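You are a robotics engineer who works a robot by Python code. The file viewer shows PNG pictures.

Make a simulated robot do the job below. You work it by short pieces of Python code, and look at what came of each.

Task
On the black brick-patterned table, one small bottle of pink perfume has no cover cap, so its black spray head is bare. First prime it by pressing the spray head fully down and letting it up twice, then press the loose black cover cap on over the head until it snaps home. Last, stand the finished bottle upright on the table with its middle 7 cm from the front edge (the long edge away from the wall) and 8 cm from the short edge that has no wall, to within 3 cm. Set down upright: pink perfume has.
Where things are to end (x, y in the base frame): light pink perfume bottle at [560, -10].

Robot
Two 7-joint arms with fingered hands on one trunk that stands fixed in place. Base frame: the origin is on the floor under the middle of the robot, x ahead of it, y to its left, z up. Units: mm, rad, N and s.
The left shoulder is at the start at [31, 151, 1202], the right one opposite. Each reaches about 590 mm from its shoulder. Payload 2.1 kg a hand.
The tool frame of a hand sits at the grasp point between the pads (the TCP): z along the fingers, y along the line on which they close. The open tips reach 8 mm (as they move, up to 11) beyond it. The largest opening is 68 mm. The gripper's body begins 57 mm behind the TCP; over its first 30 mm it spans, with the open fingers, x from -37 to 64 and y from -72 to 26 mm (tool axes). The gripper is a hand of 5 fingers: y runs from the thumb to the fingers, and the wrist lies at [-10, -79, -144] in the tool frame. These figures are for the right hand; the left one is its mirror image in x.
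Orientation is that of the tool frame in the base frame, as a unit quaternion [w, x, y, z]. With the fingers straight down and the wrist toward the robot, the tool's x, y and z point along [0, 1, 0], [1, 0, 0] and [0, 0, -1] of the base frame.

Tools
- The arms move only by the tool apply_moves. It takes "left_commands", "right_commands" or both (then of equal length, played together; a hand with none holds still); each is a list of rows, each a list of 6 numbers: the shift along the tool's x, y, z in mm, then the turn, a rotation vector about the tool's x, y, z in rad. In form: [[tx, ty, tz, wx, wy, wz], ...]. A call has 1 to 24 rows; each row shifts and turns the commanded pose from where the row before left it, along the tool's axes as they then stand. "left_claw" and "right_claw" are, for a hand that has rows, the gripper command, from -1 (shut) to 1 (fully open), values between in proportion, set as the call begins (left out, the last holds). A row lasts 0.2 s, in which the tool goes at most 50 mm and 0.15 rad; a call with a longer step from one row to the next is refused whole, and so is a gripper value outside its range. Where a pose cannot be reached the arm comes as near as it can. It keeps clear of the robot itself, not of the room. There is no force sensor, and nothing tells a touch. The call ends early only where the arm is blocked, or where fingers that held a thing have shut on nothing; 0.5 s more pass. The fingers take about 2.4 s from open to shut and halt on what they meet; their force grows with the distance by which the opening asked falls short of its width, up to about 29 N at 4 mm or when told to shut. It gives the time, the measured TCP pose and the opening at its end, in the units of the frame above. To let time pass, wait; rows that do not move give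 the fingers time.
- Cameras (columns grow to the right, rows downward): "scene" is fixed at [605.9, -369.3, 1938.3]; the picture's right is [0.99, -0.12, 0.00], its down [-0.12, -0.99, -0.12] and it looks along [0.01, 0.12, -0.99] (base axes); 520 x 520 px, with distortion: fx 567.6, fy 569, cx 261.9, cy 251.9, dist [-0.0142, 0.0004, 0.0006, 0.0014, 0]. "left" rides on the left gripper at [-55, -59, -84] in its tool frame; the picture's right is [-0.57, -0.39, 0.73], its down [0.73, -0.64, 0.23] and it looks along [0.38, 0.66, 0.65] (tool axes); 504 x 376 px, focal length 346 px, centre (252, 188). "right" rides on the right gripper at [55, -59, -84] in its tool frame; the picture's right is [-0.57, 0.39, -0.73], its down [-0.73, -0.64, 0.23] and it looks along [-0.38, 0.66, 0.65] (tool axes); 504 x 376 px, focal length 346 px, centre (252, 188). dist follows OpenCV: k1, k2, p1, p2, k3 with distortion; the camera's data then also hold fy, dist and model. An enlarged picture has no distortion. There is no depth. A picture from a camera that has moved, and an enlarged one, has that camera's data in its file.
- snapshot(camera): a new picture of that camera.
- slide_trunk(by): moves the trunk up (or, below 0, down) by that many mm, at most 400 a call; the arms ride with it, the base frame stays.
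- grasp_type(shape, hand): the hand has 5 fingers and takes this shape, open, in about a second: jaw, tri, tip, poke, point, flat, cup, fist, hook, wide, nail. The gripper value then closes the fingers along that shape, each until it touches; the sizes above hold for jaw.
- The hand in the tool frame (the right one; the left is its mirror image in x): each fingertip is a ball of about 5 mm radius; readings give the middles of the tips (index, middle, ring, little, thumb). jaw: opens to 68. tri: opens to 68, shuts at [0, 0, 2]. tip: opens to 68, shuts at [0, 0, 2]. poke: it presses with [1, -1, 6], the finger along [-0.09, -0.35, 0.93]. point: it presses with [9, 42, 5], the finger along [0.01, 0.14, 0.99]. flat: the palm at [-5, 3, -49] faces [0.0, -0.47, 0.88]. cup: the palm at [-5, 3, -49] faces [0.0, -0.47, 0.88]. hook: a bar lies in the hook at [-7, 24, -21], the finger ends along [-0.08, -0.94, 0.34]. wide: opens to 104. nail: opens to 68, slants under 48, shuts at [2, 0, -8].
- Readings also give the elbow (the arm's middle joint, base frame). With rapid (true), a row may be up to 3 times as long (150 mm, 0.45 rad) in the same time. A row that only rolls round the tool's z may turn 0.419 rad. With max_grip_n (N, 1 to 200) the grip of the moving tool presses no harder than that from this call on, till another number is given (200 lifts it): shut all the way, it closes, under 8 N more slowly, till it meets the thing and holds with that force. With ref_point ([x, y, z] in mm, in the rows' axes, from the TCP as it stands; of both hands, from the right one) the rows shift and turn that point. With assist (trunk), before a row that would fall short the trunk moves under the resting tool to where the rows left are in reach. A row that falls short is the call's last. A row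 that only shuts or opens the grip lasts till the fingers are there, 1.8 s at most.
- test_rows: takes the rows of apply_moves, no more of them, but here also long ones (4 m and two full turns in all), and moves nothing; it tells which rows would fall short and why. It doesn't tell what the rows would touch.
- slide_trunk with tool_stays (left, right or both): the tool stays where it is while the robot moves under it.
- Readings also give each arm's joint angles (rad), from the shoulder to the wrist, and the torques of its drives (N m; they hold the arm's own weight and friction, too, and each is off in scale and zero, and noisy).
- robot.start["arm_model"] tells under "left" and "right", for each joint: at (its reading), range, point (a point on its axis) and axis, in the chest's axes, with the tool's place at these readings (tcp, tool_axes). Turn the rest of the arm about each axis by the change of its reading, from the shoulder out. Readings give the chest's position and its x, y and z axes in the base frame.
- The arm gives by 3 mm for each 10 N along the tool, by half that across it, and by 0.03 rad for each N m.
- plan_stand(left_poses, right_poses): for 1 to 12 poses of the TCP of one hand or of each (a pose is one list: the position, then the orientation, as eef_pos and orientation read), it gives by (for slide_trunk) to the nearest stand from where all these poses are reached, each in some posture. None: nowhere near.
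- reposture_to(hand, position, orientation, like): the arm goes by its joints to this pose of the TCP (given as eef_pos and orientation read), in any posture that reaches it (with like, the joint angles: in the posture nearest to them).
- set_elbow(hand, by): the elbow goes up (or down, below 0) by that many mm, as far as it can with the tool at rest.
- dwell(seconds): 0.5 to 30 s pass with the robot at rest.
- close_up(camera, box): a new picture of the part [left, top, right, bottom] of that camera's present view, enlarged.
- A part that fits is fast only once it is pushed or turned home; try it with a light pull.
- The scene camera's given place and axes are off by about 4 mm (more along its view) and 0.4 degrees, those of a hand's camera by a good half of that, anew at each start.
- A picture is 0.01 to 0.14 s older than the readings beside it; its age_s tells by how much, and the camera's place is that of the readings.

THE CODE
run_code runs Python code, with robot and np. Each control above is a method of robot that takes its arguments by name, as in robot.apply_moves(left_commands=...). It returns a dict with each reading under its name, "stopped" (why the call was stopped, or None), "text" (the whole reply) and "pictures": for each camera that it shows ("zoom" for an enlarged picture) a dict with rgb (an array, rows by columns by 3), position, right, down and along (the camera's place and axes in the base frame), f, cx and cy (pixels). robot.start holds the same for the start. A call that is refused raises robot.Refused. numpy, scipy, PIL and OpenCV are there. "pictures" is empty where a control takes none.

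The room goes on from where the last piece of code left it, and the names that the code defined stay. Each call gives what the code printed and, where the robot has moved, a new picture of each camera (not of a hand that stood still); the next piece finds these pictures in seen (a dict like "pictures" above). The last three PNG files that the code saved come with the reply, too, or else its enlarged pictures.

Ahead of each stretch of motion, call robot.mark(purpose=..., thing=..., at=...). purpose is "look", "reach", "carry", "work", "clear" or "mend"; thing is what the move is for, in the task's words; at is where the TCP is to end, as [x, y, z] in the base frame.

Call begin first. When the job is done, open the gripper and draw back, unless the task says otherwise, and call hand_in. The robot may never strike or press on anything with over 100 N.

Request:
begin()

```text
The code runs in /workdir/runs/start0.
t: 0.0
left_eef_pos: [351.1, 31.8, 1125.6]
left_orientation: [0.0, 0.707, 0.707, 0.0]
left_width: 67.8
left_shape: jaw
left_fingertips: [[-3.9, 38.1, 1.9], [7.3, 39.0, 2.9], [18.1, 38.5, 0.0], [27.6, 36.9, -13.1], [0.8, -38.9, 0.8]]
left_joint angles: [1.344, 0.361, -0.934, 2.007, 0.81, -2.021, 1.175]
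left_joint torques: [5.81, -0.26, 2.14, 0.53, -0.08, 0.05, 0.02]
left_elbow: [240.0, 208.8, 1157.3]
right_eef_pos: [271.7, -231.1, 1096.5]
right_orientation: [0.0, 0.707, 0.707, -0.001]
right_width: 67.7
right_shape: jaw
right_fingertips: [[3.6, 37.8, 2.2], [-7.3, 39.2, 2.6], [-17.8, 38.8, -0.6], [-28.1, 37.2, -12.0], [0.2, -39.4, 1.3]]
right_joint angles: [0.216, 1.14, 0.293, 2.484, 1.161, -1.737, 0.71]
right_joint torques: [1.67, 5.3, 1.6, 0.1, -0.14, 0.16, 0.04]
right_elbow: [68.8, -353.3, 1119.7]
trunk travel left (down, up): [-441.0, 462.0]
chest position: [15.5, 0.1, 1203.9]
chest axes: [[0.9986, 0.0001, -0.0525], [0.0, 1.0, 0.0013], [0.0525, -0.0013, 0.9986]]
at 0 s; pictures: scene, right, left
```

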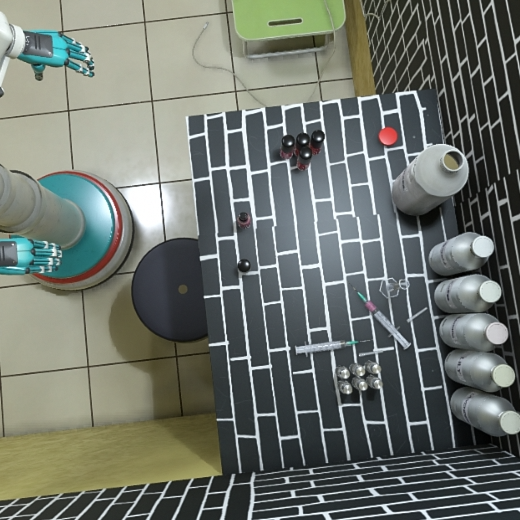

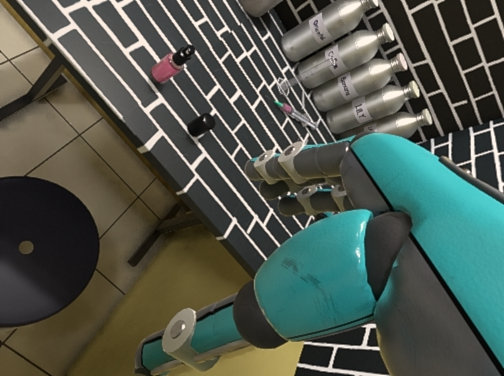

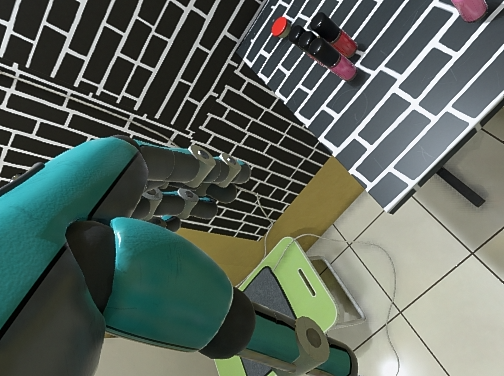

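```python
from PIL import Image
import json
S=robot.start
print(S.keys())
print(S['arm_model'])
for k,p in S['pictures'].items():
    print(k,{a:b for a,b in p.items() if a!='rgb'})
z1=robot.close_up(camera='scene',box=[200,195,290,285])['pictures']['zoom']
z2=robot.close_up(camera='right',box=[130,30,250,150])['pictures']['zoom']
z3=robot.close_up(camera='left',box=[404,0,504,75])['pictures']['zoom']
for z in (z1,z2,z3): print({a:b for a,b in z.items() if a!='rgb'}, z['rgb'].shape)
```

```text
dict_keys(['stopped', 'text', 't', 'left_eef_pos', 'left_orientation', 'left_width', 'left_shape', 'left_fingertips', 'left_joint angles', 'left_joint torques', 'left_elbow', 'right_eef_pos', 'right_orientation', 'right_width', 'right_shape', 'right_fingertips', 'right_joint angles', 'right_joint torques', 'right_elbow', 'trunk travel left (down, up)', 'chest position', 'chest axes', 'pictures', 'arm_model'])
{'left': {'at': [1.34443, 0.36198, -0.93375, 2.00713, 0.81036, -2.02022, 1.17461], 'range': [[-1.15192, 2.96706], [-0.40143, 2.56563], [-2.56563, 2.56563], [0.03491, 2.51327], [-2.86234, 2.86234], [-2.00713, 2.00713], [-3.00197, 3.00197]], 'point': [[15.7, 93.2, 0.0], [15.7, 152.4, -0.1], [75.4, 175.6, -13.7], [225.2, 210.6, -32.2], [249.6, 157.1, 4.6], [247.6, 43.3, 81.0], [283.1, 43.3, 38.9]], 'axis': [[-0.0001, -1.0, 0.0013], [0.2209, 0.0012, 0.9753], [-0.9121, -0.3539, 0.207], [0.0279, -0.5574, -0.8298], [0.0147, 0.8303, -0.5572], [-0.7049, -0.3866, -0.5947], [-0.6451, 0.0009, 0.7641]], 'slides': [False, False, False, False, False, False, False], 'tcp': [334.7, 33.3, -58.3], 'tool_axes': [[0.0, 1.0, -0.0012], [0.9985, 0.0001, 0.0554], [0.0554, -0.0012, -0.9985]]}, 'right': {'at': [0.21572, 1.1397, 0.29374, 2.4836, 1.16082, -1.73678, 0.71087], 'range': [[-1.15192, 2.96706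], [-0.40143, 2.56563], [-2.56563, 2.56563], [0.03491, 2.51327], [-2.86234, 2.86234], [-2.00713, 2.00713], [-3.00197, 3.00197]], 'point': [[15.7, -90.2, 0.2], [15.7, -149.3, 0.3], [21.6, -208.9, -26.4], [57.7, -350.9, -76.7], [106.7, -325.8, -34.6], [170.4, -237.3, 48.5], [205.8, -237.4, 6.5]], 'axis': [[-0.0001, -1.0, 0.0013], [-0.976, -0.0002, -0.2176], [0.0909, -0.9091, -0.4067], [-0.4719, -0.3989, 0.7863], [0.4644, 0.6456, 0.6062], [0.4993, -0.7562, 0.4229], [0.6447, -0.0018, -0.7644]], 'slides': [False, False, False, False, False, False, False], 'tcp': [257.4, -227.7, -90.8], 'tool_axes': [[-0.0006, 1.0, -0.0029], [0.9985, 0.0008, 0.0549], [0.0549, -0.0028, -0.9985]]}}
scene {'position': array([ 605.9, -369.3, 1938.3]), 'right': array([ 0.9931, -0.1176,  0.    ]), 'down': array([-0.1168, -0.9862, -0.1174]), 'along': array([ 0.0138,  0.1166, -0.9931]), 'f': 567.6, 'cx': 261.9, 'cy': 251.9, 'fy': 569.0, 'dist': array([-0.0142,  0.0004,  0.0006,  0.0014,  0.    ]), 'model': 'radial', 'age_s': 0.106}
right {'position': array([ 213.8, -176.1, 1180.4]), 'right': array([ 0.387 , -0.5666,  0.7275]), 'down': array([-0.64  , -0.733 , -0.2305]), 'along': array([ 0.6639, -0.3764, -0.6463]), 'f': 345.8, 'cx': 252.0, 'cy': 188.0, 'age_s': 0.097}
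left {'position': array([ 291.7,  -24.3, 1208.6]), 'right': array([-0.3864, -0.5658, -0.7285]), 'down': array([-0.6411,  0.7325, -0.2289]), 'along': array([ 0.6632,  0.3786, -0.6457]), 'f': 345.8, 'cx': 252.0, 'cy': 188.0, 'age_s': 0.093}
{'position': array([ 605.9, -369.3, 1938.3]), 'right': array([ 0.9931, -0.1176,  0.    ]), 'down': array([-0.1168, -0.9862, -0.1174]), 'along': array([ 0.0138,  0.1166, -0.9931]), 'f': 3277.0, 'cx': 357.6, 'cy': 328.4, 'age_s': 0.106} (520, 520, 3)
{'position': array([ 213.8, -176.1, 1180.4]), 'right': array([ 0.387 , -0.5666,  0.7275]), 'down': array([-0.64  , -0.733 , -0.2305]), 'along': array([ 0.6639, -0.3764, -0.6463]), 'f': 1083.4, 'cx': 446.3, 'cy': 495.1, 'age_s': 0.097} (376, 504, 3)
{'position': array([ 291.7,  -24.3, 1208.6]), 'right': array([-0.3864, -0.5658, -0.7285]), 'down': array([-0.6411,  0.7325, -0.2289]), 'along': array([ 0.6632,  0.3786, -0.6457]), 'f': 1733.5, 'cx': -759.4, 'cy': 942.5, 'age_s': 0.093} (376, 504, 3)
at 0 s; pictures: 002_zoom.png, 003_zoom.png, 004_zoom.png
```

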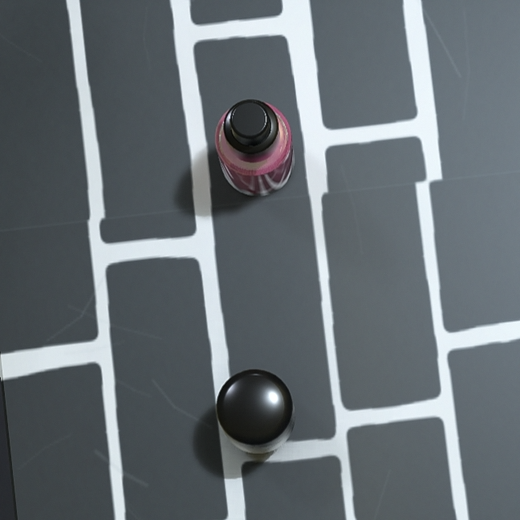

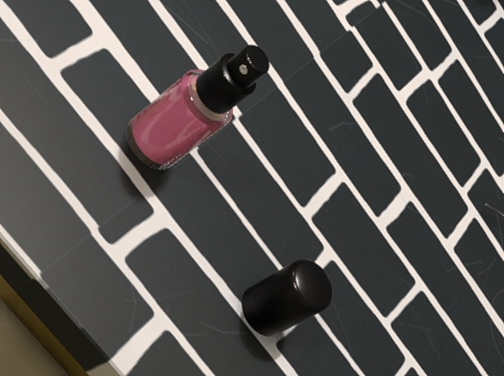

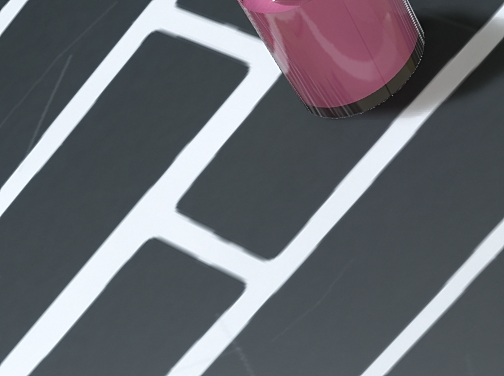

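```python
def ray(p,u,v):
    x=(u-p['cx'])/p['f']; y=(v-p['cy'])/p.get('fy',p['f'])
    if 'dist' in p:
        import cv2
        K=np.array([[p['f'],0,p['cx']],[0,p['fy'],p['cy']],[0,0,1]])
        x,y=cv2.undistortPoints(np.array([[[u,v]]],float),K,np.array(p['dist']))[0,0]
    d=np.array(p['along'])+x*np.array(p['right'])+y*np.array(p['down'])
    return np.array(p['position'],float),d/np.linalg.norm(d)
def tri(*rs):
    A=np.zeros((3,3));b=np.zeros(3)
    for o,d in rs:
        M=np.eye(3)-np.outer(d,d);A+=M;b+=M@o
    P=np.linalg.solve(A,b)
    return P,[np.linalg.norm(np.cross(P-o,d)) for o,d in rs]
def proj(p,P):
    d=np.array(P)-p['position']
    z=d@p['along']
    return np.array([p['cx']+p['f']*(d@p['right'])/z,p['cy']+p.get('fy',p['f'])*(d@p['down'])/z]).T
def onz(r,z):
    o,d=r;return o+d*(z-o[2])/d[2]
np.set_printoptions(precision=3,suppress=True)
print(tri(ray(z1,249,118),ray(z2,256,58)))
print(tri(ray(z1,254,405),ray(z2,314,282)))
z4=robot.close_up(camera='right',box=[134,32,218,95])['pictures']['zoom']
z5=robot.close_up(camera='right',box=[160,92,244,155])['pictures']['zoom']
z6=robot.close_up(camera='scene',box=[170,80,350,260])['pictures']['zoom']
```

```text
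(array([ 593.617, -169.505,  877.02 ]), [np.float64(1.8387059148383595), np.float64(1.8387059148382474)])
(array([ 584.011, -259.556,  835.715]), [np.float64(2.1355105820202787), np.float64(2.1355105820203204)])
at 0 s; pictures: 005_zoom.png, 006_zoom.png, 007_zoom.png
```

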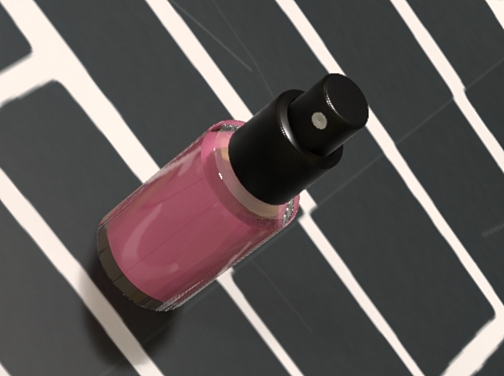

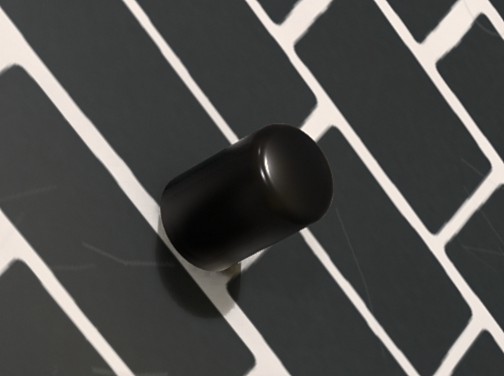

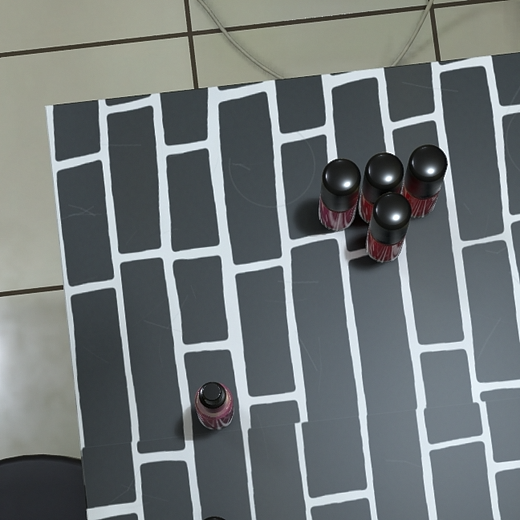

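```python
import cv2
print(tri(ray(z1,194,41),ray(z2,62,70)))
print(tri(ray(z1,284,35),ray(z2,104,51)))
zl=robot.close_up(camera='left',box=[240,0,504,220])['pictures']['zoom']
zr=robot.close_up(camera='right',box=[50,0,290,180])['pictures']['zoom']
zs=robot.close_up(camera='scene',box=[150,90,370,310])['pictures']['zoom']
def rect(p,z,x0=470,x1=750,y0=-330,y1=90,s=2):
    xs=np.arange(x0,x1,1/s);ys=np.arange(y1,y0,-1/s)
    X,Y=np.meshgrid(xs,ys)
    P=np.stack([X,Y,np.full_like(X,z)],-1).reshape(-1,3)
    uv=proj(p,P).reshape(*X.shape,2).astype(np.float32)
    return cv2.remap(p['rgb'],uv[...,0],uv[...,1],cv2.INTER_LINEAR)
Image.fromarray(np.hstack([rect(p,800) for p in (zs,zr,zl)])).save('rect.png')
```

```text
(array([ 576.458, -125.52 ,  800.367]), [np.float64(1.7983779796123436), np.float64(1.7983779796123087)])
(array([ 608.269, -126.793,  796.506]), [np.float64(1.3160649146720484), np.float64(1.3160649146720904)])
at 0 s; pictures: rect.png
```

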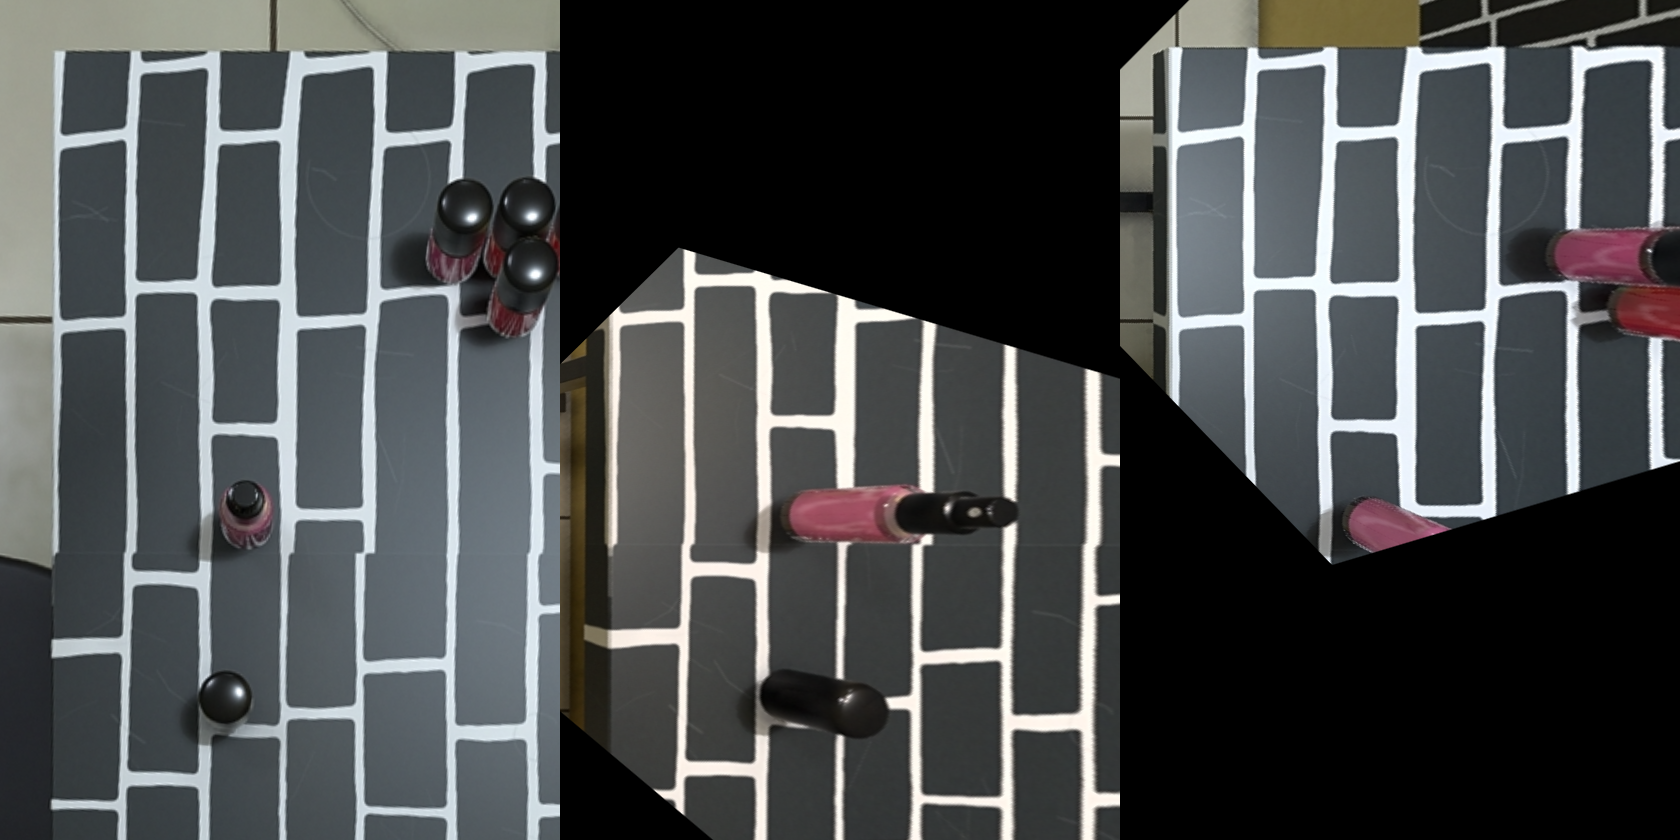

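```python
from scipy.spatial.transform import Rotation as Rot
def overlay(p,items,scale=2,col=(0,255,0)):
    im=cv2.resize(p['rgb'],None,fx=scale,fy=scale,interpolation=cv2.INTER_CUBIC)
    im=(255*(im/255.)**0.6).astype(np.uint8)
    t=np.linspace(0,2*np.pi,60)
    for (x,y,z,r) in items:
        P=np.stack([x+r*np.cos(t),y+r*np.sin(t),np.full_like(t,z)],1)
        uv=(proj(p,P)+0.5)*scale-0.5
        for q in uv: cv2.circle(im,(int(round(q[0])),int(round(q[1]))),1,col,-1)
    return im
bx,by=593.5,-167.5
B=[(bx,by,800,13),(bx,by,843,13.2),(bx,by,848,9.5),(bx,by,865,9.5),(bx,by,877,6.8)]
cx_,cy_=584,-257.5
C=[(cx_,cy_,800,12.7),(cx_,cy_,833,12.7)]
Image.fromarray(np.hstack([overlay(z4,B),overlay(z5,C)])).save('o.png')
q=[0,.7071,.7071,0]
print(robot.plan_stand(right_poses=[[593,-170,900]+q,[593,-170,870]+q,[583,-260,822]+q,[583,-260,920]+q,[593,-170,920]+q,[562,-12,870]+q,[562,-12,920]+q])['text'])
print(robot.plan_stand(right_poses=[[593,-170,900]+q,[593,-170,870]+q,[583,-260,822]+q,[583,-260,920]+q,[593,-170,920]+q])['text'])
z7=robot.close_up(camera='left',box=[270,5,380,88])['pictures']['zoom']
z8=robot.close_up(camera='scene',box=[260,105,347,192])['pictures']['zoom']
Image.fromarray(overlay(z7,[])).save('z7.png');Image.fromarray(overlay(z8,[])).save('z8.png')
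```

```text
by: None
by: None
at 0 s; pictures: scene, z7.png, z8.png
```

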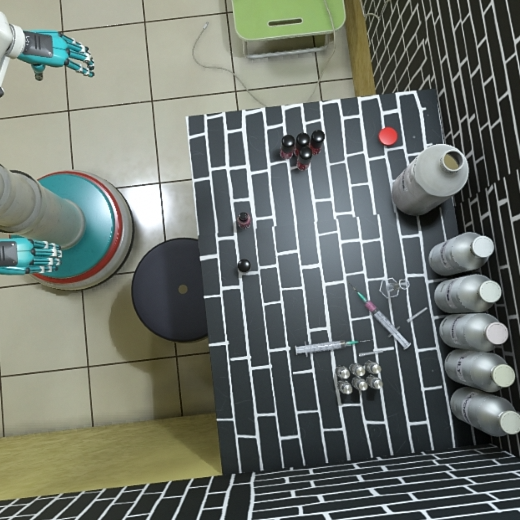

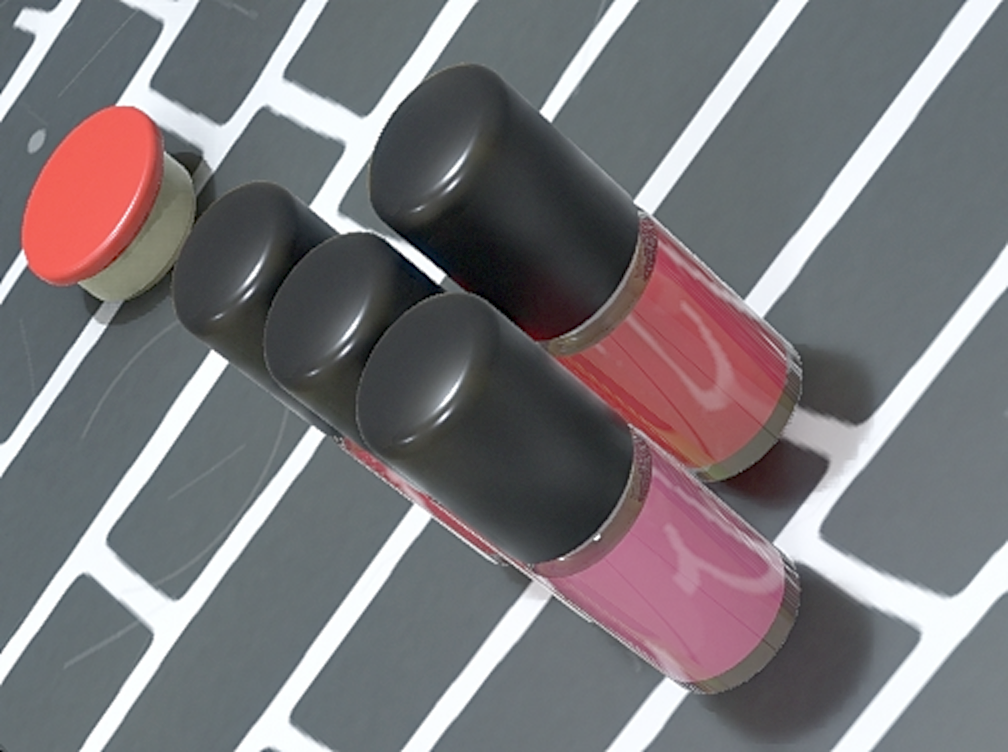

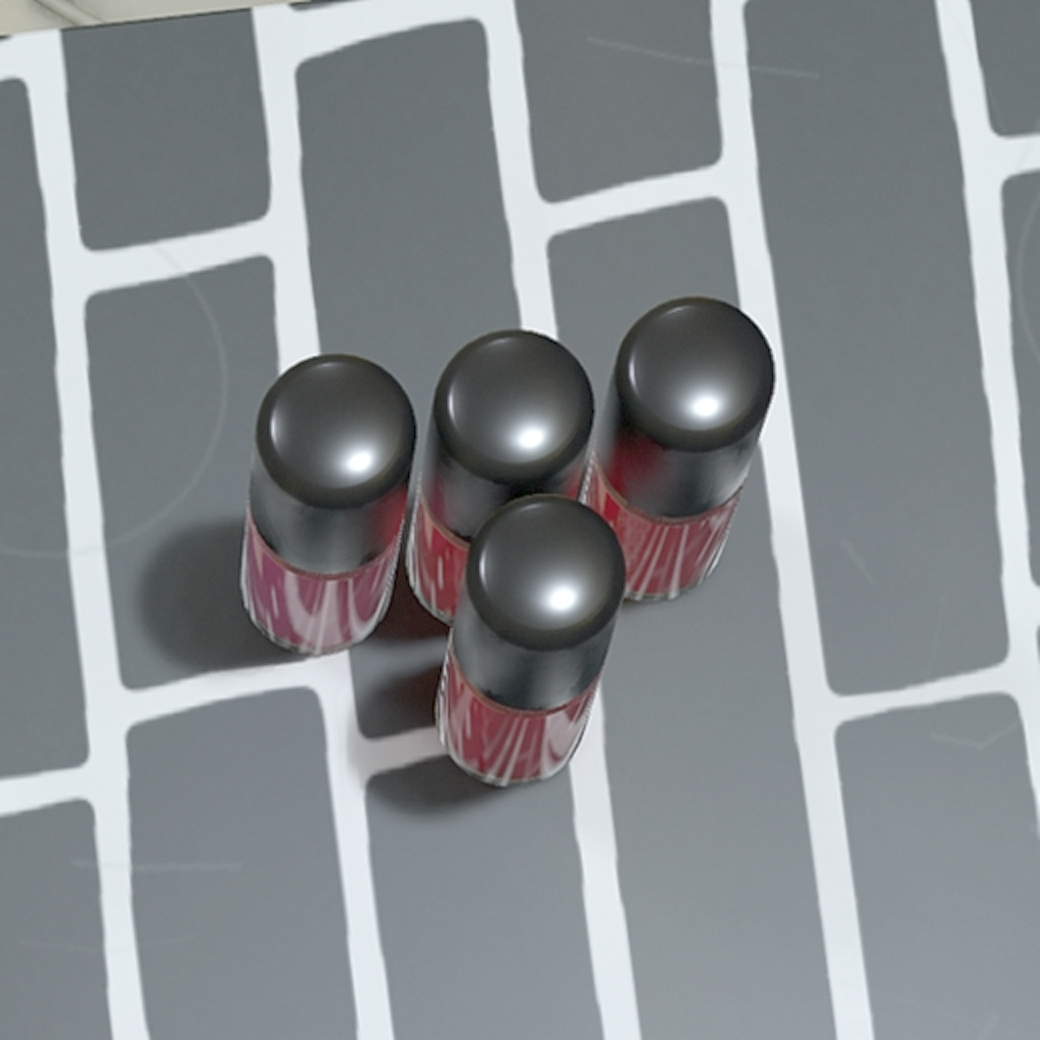

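```python
R0=np.array([[0,1,0],[1,0,0],[0,0,-1.]]).T
def Rof(pitch,yaw=0,roll=0):
    # pitch: fingers lean forward (deg); yaw about base z; roll about tool z
    return Rot.from_euler('z',yaw,degrees=True).as_matrix()@Rot.from_euler('y',-pitch,degrees=True).as_matrix()@R0@Rot.from_euler('z',roll,degrees=True).as_matrix()
def quat(R):
    x,y,z,w=Rot.from_matrix(R).as_quat();return [float(w),float(x),float(y),float(z)]
def Rq(q): return Rot.from_quat([q[1],q[2],q[3],q[0]]).as_matrix()
pts=[[593,-170,905],[593,-170,870],[583,-260,822],[593,-170,915],[562,-12,870]]
for pitch in (0,10,20,30,45,60,75):
    q=quat(Rof(pitch))
    print(pitch,Rof(pitch)[:,2],[robot.plan_stand(right_poses=[p+q])['by'] for p in pts],robot.plan_stand(right_poses=[p+q for p in pts])['by'])
Image.fromarray(np.hstack([overlay(z4,B),overlay(z5,C)])).save('o.png')
```

```text
0 [ 0.  0. -1.] [None, None, None, None, None] None
10 [ 0.174  0.    -0.985] [None, None, None, None, None] None
20 [ 0.342  0.    -0.94 ] [None, None, None, None, -300.0] None
30 [ 0.5    0.    -0.866] [-300.0, -300.0, -300.0, -300.0, -300.0] -300.0
45 [ 0.707  0.    -0.707] [-300.0, -300.0, -400.0, -300.0, -300.0] -300.0
60 [ 0.866  0.    -0.5  ] [-300.0, -400.0, -400.0, -300.0, -400.0] -400.0
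75 [ 0.966  0.    -0.259] [-400.0, -400.0, -400.0, -400.0, -400.0] -400.0
at 0 s; pictures: scene
```

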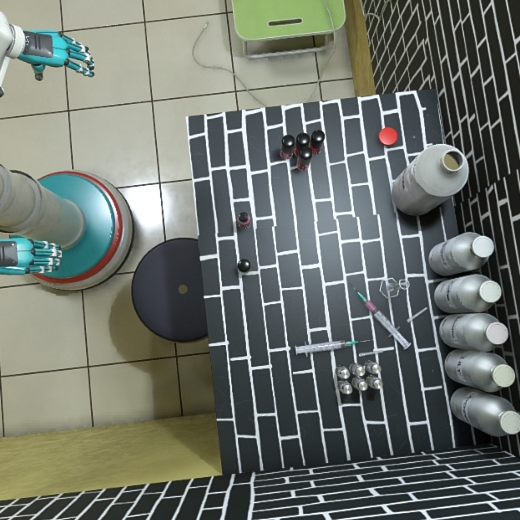

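View /workdir/runs/start0/o.png

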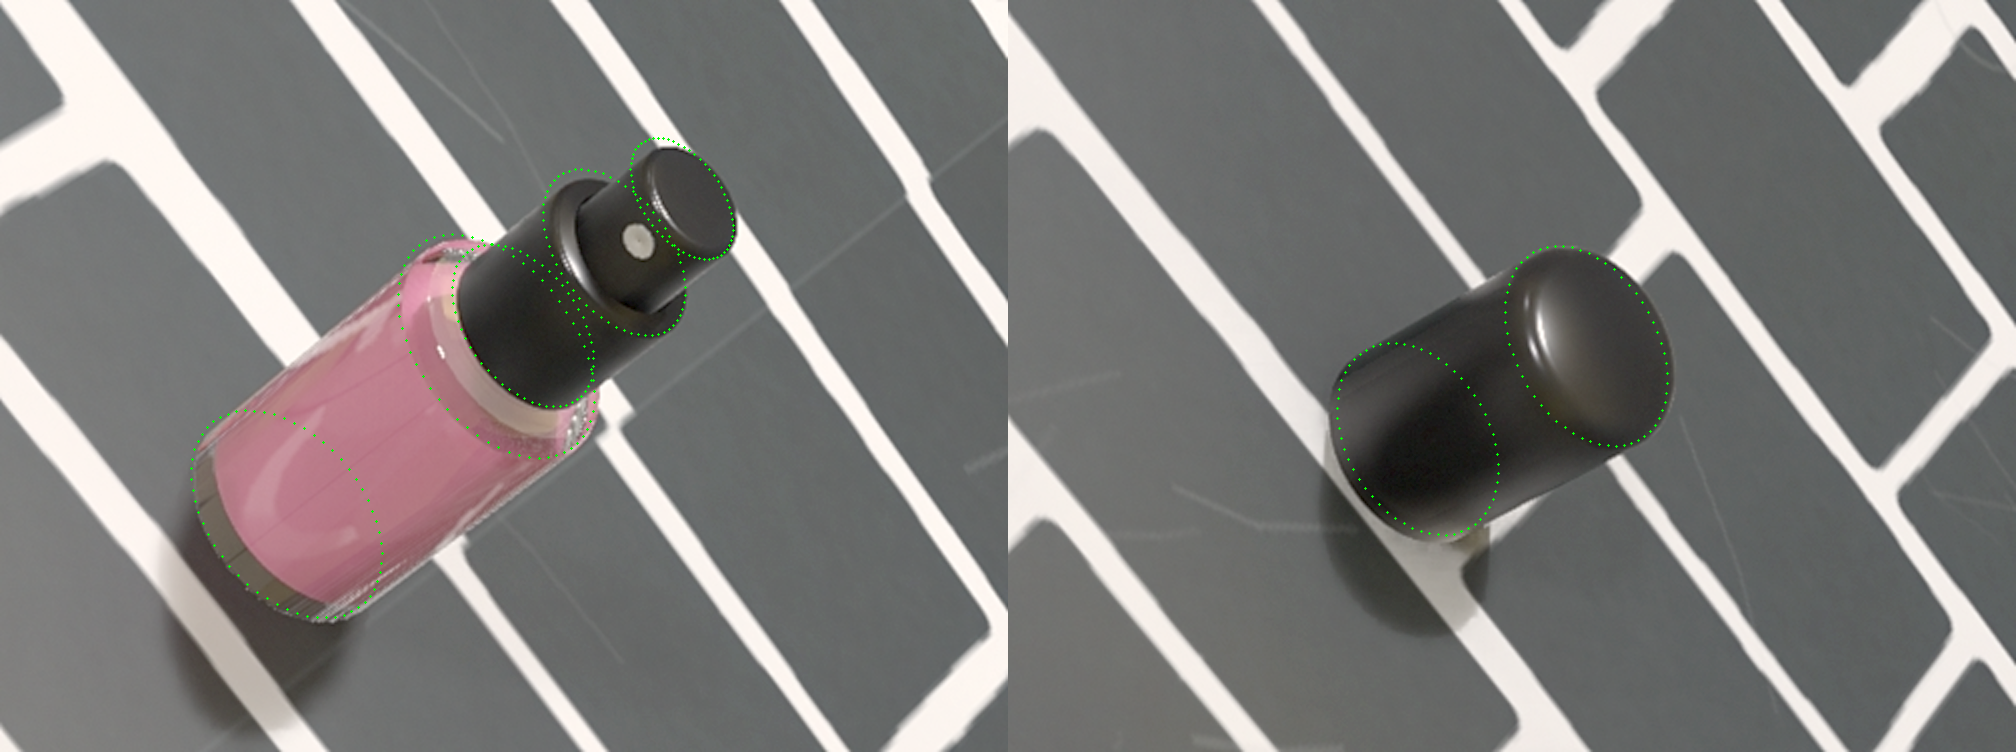

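```python
def Rside(phi,yaw):
    p=np.radians(phi)
    M=np.array([[np.sin(p),0,np.cos(p)],[0,-1,0],[np.cos(p),0,-np.sin(p)]]).T
    return Rot.from_euler('z',yaw,degrees=True).as_matrix()@M
pts=[[583,-258,824],[583,-258,915],[593,-168,915],[593,-168,860],[562,-12,868],[562,-12,895]]
for phi in (30,40,45,50,60):
  for yaw in (15,30,45):
    q=quat(Rside(phi,yaw))
    print(phi,yaw,[robot.plan_stand(right_poses=[p+q])['by'] for p in pts],robot.plan_stand(right_poses=[p+q for p in pts])['by'])
for pitch in (24,27,30,35):
    q=quat(Rof(pitch))
    print(pitch,[(x,robot.plan_stand(right_poses=[[x,-168,880]+q])['by']) for x in (520,550,570,580,593,605,620,635,650)])
```

```text
30 15 [-400.0, -300.0, -300.0, -300.0, -300.0, -300.0] -300.0
30 30 [-400.0, -300.0, -300.0, -300.0, -300.0, -300.0] -300.0
30 45 [-400.0, None, -300.0, -300.0, -300.0, -300.0] None
40 15 [-300.0, -300.0, None, -300.0, None, None] None
40 30 [-300.0, -300.0, -200.0, -300.0, -300.0, -300.0] -300.0
40 45 [-300.0, None, None, -300.0, -300.0, -300.0] None
45 15 [-300.0, None, None, None, None, None] None
45 30 [-300.0, None, None, -300.0, -300.0, None] None
45 45 [None, None, None, -300.0, -300.0, -300.0] None
50 15 [None, None, None, None, None, None] None
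50 30 [-300.0, None, None, None, None, None] None
50 45 [None, None, None, None, -300.0, -300.0] None
60 15 [None, None, None, None, None, None] None
60 30 [None, None, None, None, None, None] None
60 45 [None, None, None, None, None, None] None
24 [(520, -200.0), (550, -300.0), (570, -300.0), (580, -300.0), (593, None), (605, None), (620, None), (635, None), (650, None)]
27 [(520, -200.0), (550, -300.0), (570, -300.0), (580, -300.0), (593, -300.0), (605, None), (620, None), (635, None), (650, None)]
30 [(520, -200.0), (550, -300.0), (570, -300.0), (580, -300.0), (593, -300.0), (605, None), (620, None), (635, None), (650, None)]
35 [(520, -200.0), (550, -300.0), (570, -300.0), (580, -300.0), (593, -300.0), (605, -300.0), (620, None), (635, None), (650, None)]
at 0 s; pictures: scene
```

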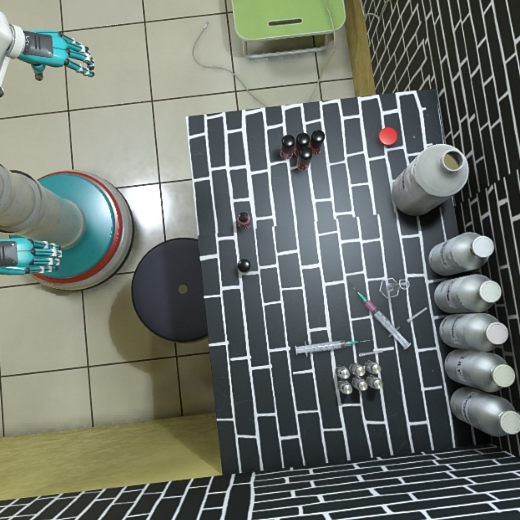

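```python
from scipy.optimize import least_squares
AM=S['arm_model']['right']
def fk(q,cp,ca,M=AM):
    T=np.eye(4);pts=[];axs=[]
    for i in range(7):
        a=np.array(M['axis'][i]);a=a/np.linalg.norm(a);p=np.array(M['point'][i])
        pts.append(T[:3,:3]@p+T[:3,3]);axs.append(T[:3,:3]@a)
        Ri=Rot.from_rotvec(a*(q[i]-M['at'][i])).as_matrix()
        Ti=np.eye(4);Ti[:3,:3]=Ri;Ti[:3,3]=p-Ri@p;T=T@Ti
    Ca=np.array(ca).T
    P=Ca@(T[:3,:3]@M['tcp']+T[:3,3])+cp
    R=Ca@T[:3,:3]@np.array(M['tool_axes']).T
    return P,R,np.array(pts)@Ca.T+cp,np.array(axs)@Ca.T
cp0=np.array(S['chest position']);ca0=S['chest axes']
P,R,pt,ax=fk(S['right_joint angles'],cp0,ca0);print(P,R,pt)
print(np.linalg.norm(pt[3]-pt[1]),np.linalg.norm(pt[5]-pt[3]))
lo,hi=np.array(AM['range']).T
def ik(Pt,Rt,q0,cp,ca):
    def f(q):
        P,R,_,_=fk(q,cp,ca)
        return np.r_[P-Pt,200*Rot.from_matrix(R@Rt.T).as_rotvec(),0.5*(q-q0)]
    s=least_squares(f,np.clip(q0,lo+1e-3,hi-1e-3),bounds=(lo,hi));return s.x,np.linalg.norm(s.fun[:6])
def interp(P0,R0_,P1,R1,n):
    rv=Rot.from_matrix(R1@R0_.T).as_rotvec()
    return [(np.array(P0)+(np.array(P1)-np.array(P0))*t,Rot.from_rotvec(rv*t).as_matrix()@R0_) for t in np.arange(1,n+1)/n]
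q=np.array(S['right_joint angles']);Pc=np.array(S['right_eef_pos']);Rc=R0
for dz in range(0,301,50):
    Pt=Pc-[0,0,min(dz,150)]
    q,e=ik(Pt,Rc,q,cp0-[0,0,dz],ca0);print(dz,q,round(e,1))
Pc=Pt;cp=cp0-[0,0,300]
for Pt,Rt in [([590,-168,905],Rof(38)),([590,-168,875],Rof(38)),([590,-168,905],Rof(38)),([545,-275,850],Rside(33,27)),([583,-258,826],Rside(33,27)),([593,-168,915],Rside(33,27)),([593,-168,868],Rside(33,27)),([562,-12,872],Rside(33,35))]:
    for a,b in interp(Pc,Rc,Pt,Rt,8): q,e=ik(a,b,q,cp,ca0)
    Pc,Rc=Pt,Rt;pt=fk(q,cp,ca0)[2]
    print(Pt,q,round(e,1),pt[3],pt[5])
```

```text
[ 267.668 -227.394 1099.335] [[-0.002  1.     0.002]
 [ 1.     0.002 -0.003]
 [-0.003  0.002 -1.   ]] [[  31.189  -90.099 1203.158]
 [  31.194 -149.199 1203.181]
 [  35.688 -208.772 1176.15 ]
 [  69.113 -350.712 1123.877]
 [ 120.249 -325.612 1163.353]
 [ 188.19  -237.133 1243.046]
 [ 221.313 -237.179 1199.229]]
219.85159540370185 203.17704565671764
0 [ 0.204  1.133  0.292  2.458  1.146 -1.721  0.684] 0.0
50 [ 0.204  1.133  0.292  2.458  1.146 -1.721  0.684] 0.0
100 [ 0.204  1.133  0.292  2.458  1.146 -1.721  0.684] 0.0
150 [ 0.204  1.133  0.292  2.458  1.146 -1.721  0.684] 0.0
200 [ 0.62   1.228  0.098  2.373  1.34  -1.827  0.743] 0.0
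250 [ 1.132  1.174 -0.184  2.231  1.444 -2.007  0.755] 0.0
300 [ 1.707  1.197 -0.651  2.039  1.568 -2.007  0.749] 0.0
[590, -168, 905] [ 1.605  0.33  -0.964  0.65   0.689 -0.64   0.364] 0.0 [ 244.729 -200.184  914.417] [ 439.009 -177.953  969.564]
[590, -168, 875] [ 1.514  0.364 -0.972  0.73   0.613 -0.603  0.454] 0.0 [ 242.999 -207.472  894.994] [ 439.014 -177.953  939.567]
[590, -168, 905] [ 1.604  0.329 -0.963  0.65   0.688 -0.641  0.364] 0.0 [ 244.739 -200.15   914.386] [ 439.014 -177.954  969.566]
[545, -275, 850] [ 1.184  0.622 -0.523  1.121  0.422 -0.987  1.613] 0.0 [ 207.946 -266.271  845.048] [ 396.73  -261.624  920.007]
[583, -258, 826] [ 1.34   0.411 -0.578  0.637  0.367 -0.73   1.548] 0.0 [ 234.758 -223.759  866.753] [ 434.729 -244.625  896.006]
[593, -168, 915] [ 1.66   0.13  -0.641  0.404  0.239 -0.892  1.664] 0.0 [ 248.68  -162.484  932.247] [ 444.727 -154.623  985.005]
[593, -168, 868] [ 1.466  0.202 -0.659  0.63   0.19  -0.905  1.766] 0.0 [ 248.735 -177.825  889.769] [ 444.731 -154.621  938.007]
[562, -12, 872] [ 1.423 -0.062 -0.758  0.82   0.057 -1.124  1.971] 0.0 [ 247.468 -118.285  878.796] [413.312 -19.384 942.007]
at 0 s; pictures: none, as the robot has not moved
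```

```python
robot.mark(purpose='reach',thing='spray head of the pink perfume bottle',at=[589,-170,900])
r=robot.slide_trunk(by=-285);print(r['text'])
r=robot.grasp_type(shape='poke',hand='right');print(r['text'])
```

```text
t: 3.9
left_eef_pos: [350.0, 31.4, 841.3]
left_orientation: [0.0, 0.707, 0.707, 0.0]
left_width: 67.8
left_shape: jaw
left_fingertips: [[-3.9, 38.1, 1.9], [7.3, 39.0, 2.9], [18.1, 38.5, 0.0], [27.6, 36.9, -13.1], [0.8, -38.9, 0.8]]
left_joint angles: [1.62, 0.431, -1.049, 2.173, 0.995, -2.026, 1.407]
left_joint torques: [5.02, 0.47, 1.88, 0.08, -0.15, 0.04, -0.06]
left_elbow: [271.4, 221.8, 893.4]
right_eef_pos: [282.0, -233.0, 787.5]
right_orientation: [-0.036, 0.707, 0.706, -0.037]
right_width: 67.7
right_shape: jaw
right_fingertips: [[3.6, 37.8, 2.2], [-7.3, 39.2, 2.6], [-17.8, 38.8, -0.6], [-28.1, 37.2, -12.0], [0.2, -39.4, 1.3]]
right_joint angles: [0.15, 1.171, 0.417, 2.529, 1.203, -1.717, 0.731]
right_joint torques: [0.94, 4.8, 1.49, -0.19, -0.17, 0.24, 0.0]
right_elbow: [83.9, -356.6, 836.7]
trunk travel left (down, up): [-156.0, 747.0]
chest position: [47.9, -0.7, 917.1]
chest axes: [[0.979, 0.0002, -0.2038], [0.0, 1.0, 0.0012], [0.2038, -0.0012, 0.979]]
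the right hand was carried 11.0 mm aside
t: 5.5
left_eef_pos: [349.9, 31.2, 840.4]
left_orientation: [0.0, 0.707, 0.707, -0.001]
left_width: 67.8
left_shape: jaw
left_fingertips: [[-3.9, 38.1, 1.9], [7.3, 39.0, 2.9], [18.1, 38.5, 0.0], [27.6, 36.9, -13.1], [0.8, -38.9, 0.8]]
left_joint angles: [1.618, 0.433, -1.051, 2.171, 0.993, -2.025, 1.405]
left_joint torques: [5.25, -0.19, 2.09, -0.01, -0.12, -0.03, -0.02]
left_elbow: [270.3, 225.2, 893.3]
right_eef_pos: [282.4, -230.5, 786.7]
right_orientation: [-0.036, 0.707, 0.706, -0.037]
right_width: 0.0
right_shape: poke
right_fingertips: [[1.5, 2.7, 2.7], [-6.1, -2.6, -28.6], [-16.3, -3.7, -34.3], [-25.6, -4.1, -37.8], [7.5, 0.4, -24.1]]
right_joint angles: [0.147, 1.168, 0.419, 2.527, 1.199, -1.717, 0.73]
right_joint torques: [1.61, 5.67, 1.53, 0.05, -0.14, 0.16, 0.05]
right_elbow: [84.8, -355.2, 837.2]
trunk travel left (down, up): [-156.0, 747.0]
chest position: [48.0, -0.7, 917.1]
chest axes: [[0.979, 0.0002, -0.2039], [0.0, 1.0, 0.0012], [0.2039, -0.0012, 0.979]]
at 6 s; pictures: scene, right, left
```

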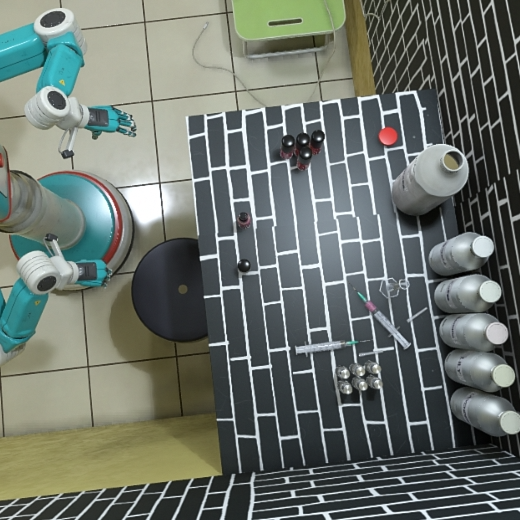

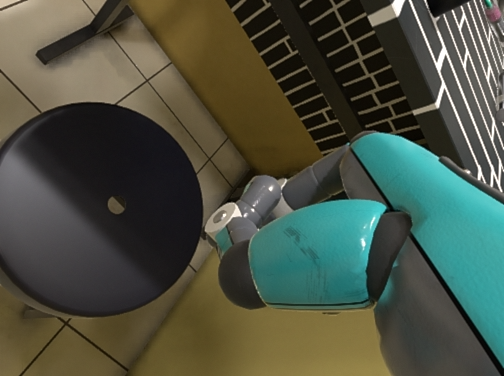

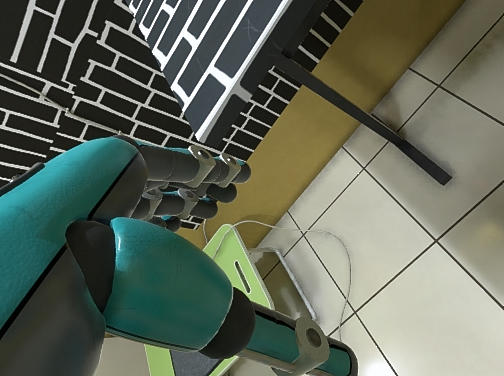

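```python
def pose(r): return np.array(r['right_eef_pos']),Rq(r['right_orientation'])
def torows(P,R,way):
    rows=[]
    for Pn,Rn in way:
        rows.append([float(v) for v in np.r_[R.T@(np.array(Pn)-P),Rot.from_matrix(R.T@Rn).as_rotvec()]]);P,R=np.array(Pn,float),Rn
    return rows
from math import comb
def bez(ctrl,Ra,Rb,n,ease=0.6):
    ctrl=np.array(ctrl,float);k=len(ctrl)-1;rv=Rot.from_matrix(Rb@Ra.T).as_rotvec();out=[]
    for s in np.arange(1,n+1)/n:
        t=(1-ease)*s+ease*(3*s*s-2*s**3)
        out.append((sum(comb(k,i)*t**i*(1-t)**(k-i)*ctrl[i] for i in range(k+1)),Rot.from_rotvec(rv*t).as_matrix()@Ra))
    return out
def show(r):
    print('t',r['t'],'stopped',r['stopped'],'pos',r['right_eef_pos'],'q',r['right_orientation'],'w',r['right_width'],'\n tips',r['right_fingertips'],'\n j',r['right_joint angles'],'tq',r['right_joint torques'],'chest',r['chest position'])
    print(' ',r['text'].split('chest axes')[-1].split('\n',1)[1:])
Pc,Rc=pose(r)
Rp=Rof(27,0);tip=np.array([1.5,2.7,2.7])
Ph=np.array([593.5,-168.5,877.5+5+20])-Rp@tip
way=bez([Pc,[410,-200,925],Ph],Rc,Rp,12)
rows=torows(Pc,Rc,way)
t=robot.test_rows(right_commands=rows);print(t['text']);print(t.keys())
print(np.array([w[0] for w in way]))
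```

```text
every row is in reach
right fingertips at the last pose, as now bent (base frame): [[593.0, -168.0, 902.0], [575.0, -175.0, 928.0], [570.0, -186.0, 932.0], [567.0, -194.0, 935.0], [578.0, -161.0, 925.0]]
dict_keys(['stopped', 'text', 'every row is in reach', 'right fingertips at the last pose, as now bent (base frame)', 'pictures'])
[[ 294.026 -227.748  798.86 ]
 [ 311.401 -223.728  815.463]
 [ 333.807 -218.7    834.299]
 [ 360.487 -212.92   853.285]
 [ 390.577 -206.643  870.654]
 [ 423.067 -200.125  885.095]
 [ 456.768 -193.619  895.837]
 [ 490.307 -187.375  902.677]
 [ 522.132 -181.644  905.949]
 [ 550.543 -176.673  906.447]
 [ 573.737 -172.709  905.279]
 [ 589.869 -170.     903.68 ]]
at 6 s; pictures: scene
```

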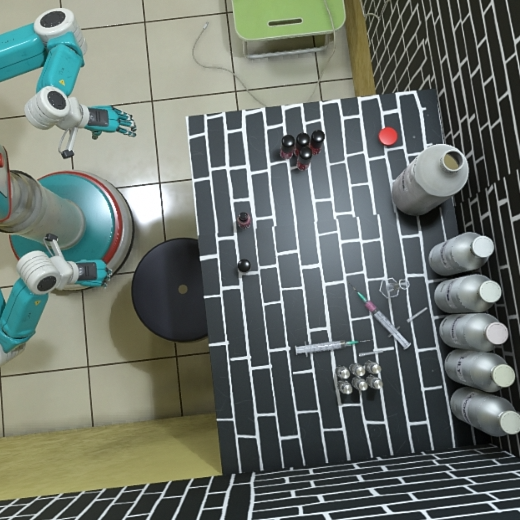

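```python
robot.mark(purpose='reach',thing='spray head of the pink perfume bottle',at=[float(v) for v in Ph])
r=robot.apply_moves(right_commands=rows);show(r)
Pc,Rc=Ph,Rp
print(Ph,Rot.from_matrix(pose(r)[1]@Rp.T).as_rotvec())
h1=robot.close_up(camera='right',box=[80,190,280,340])['pictures']['zoom']
s1=robot.close_up(camera='scene',box=[190,175,280,265])['pictures']['zoom']
B=[(bx,by,800,13),(bx,by,843,13.2),(bx,by,848,9.2),(bx,by,865,9.0),(bx,by,877.3,6.3)]
Image.fromarray(overlay(h1,B)).save('h1.png');Image.fromarray(overlay(s1,[])).save('s1.png')
r_h1=r
```

```text
t 9.2 stopped None pos [589.4, -169.5, 903.9] q [0.161, 0.686, 0.69, 0.165] w 0.0 
 tips [[0.9, 1.1, 1.5], [-6.4, -3.0, -31.1], [-16.0, -3.9, -35.6], [-25.3, -6.2, -40.1], [4.7, -1.8, -26.5]] 
 j [1.627, 0.389, -0.67, 0.993, 0.571, -1.079, 0.314] tq [6.1, 0.97, 1.57, 1.05, 0.04, 0.31, -0.01] chest [51.1, -0.4, 916.5]
  []
[ 589.869 -170.     903.68 ] [0.004 0.006 0.007]
at 9 s; pictures: scene, right, h1.png, s1.png
```

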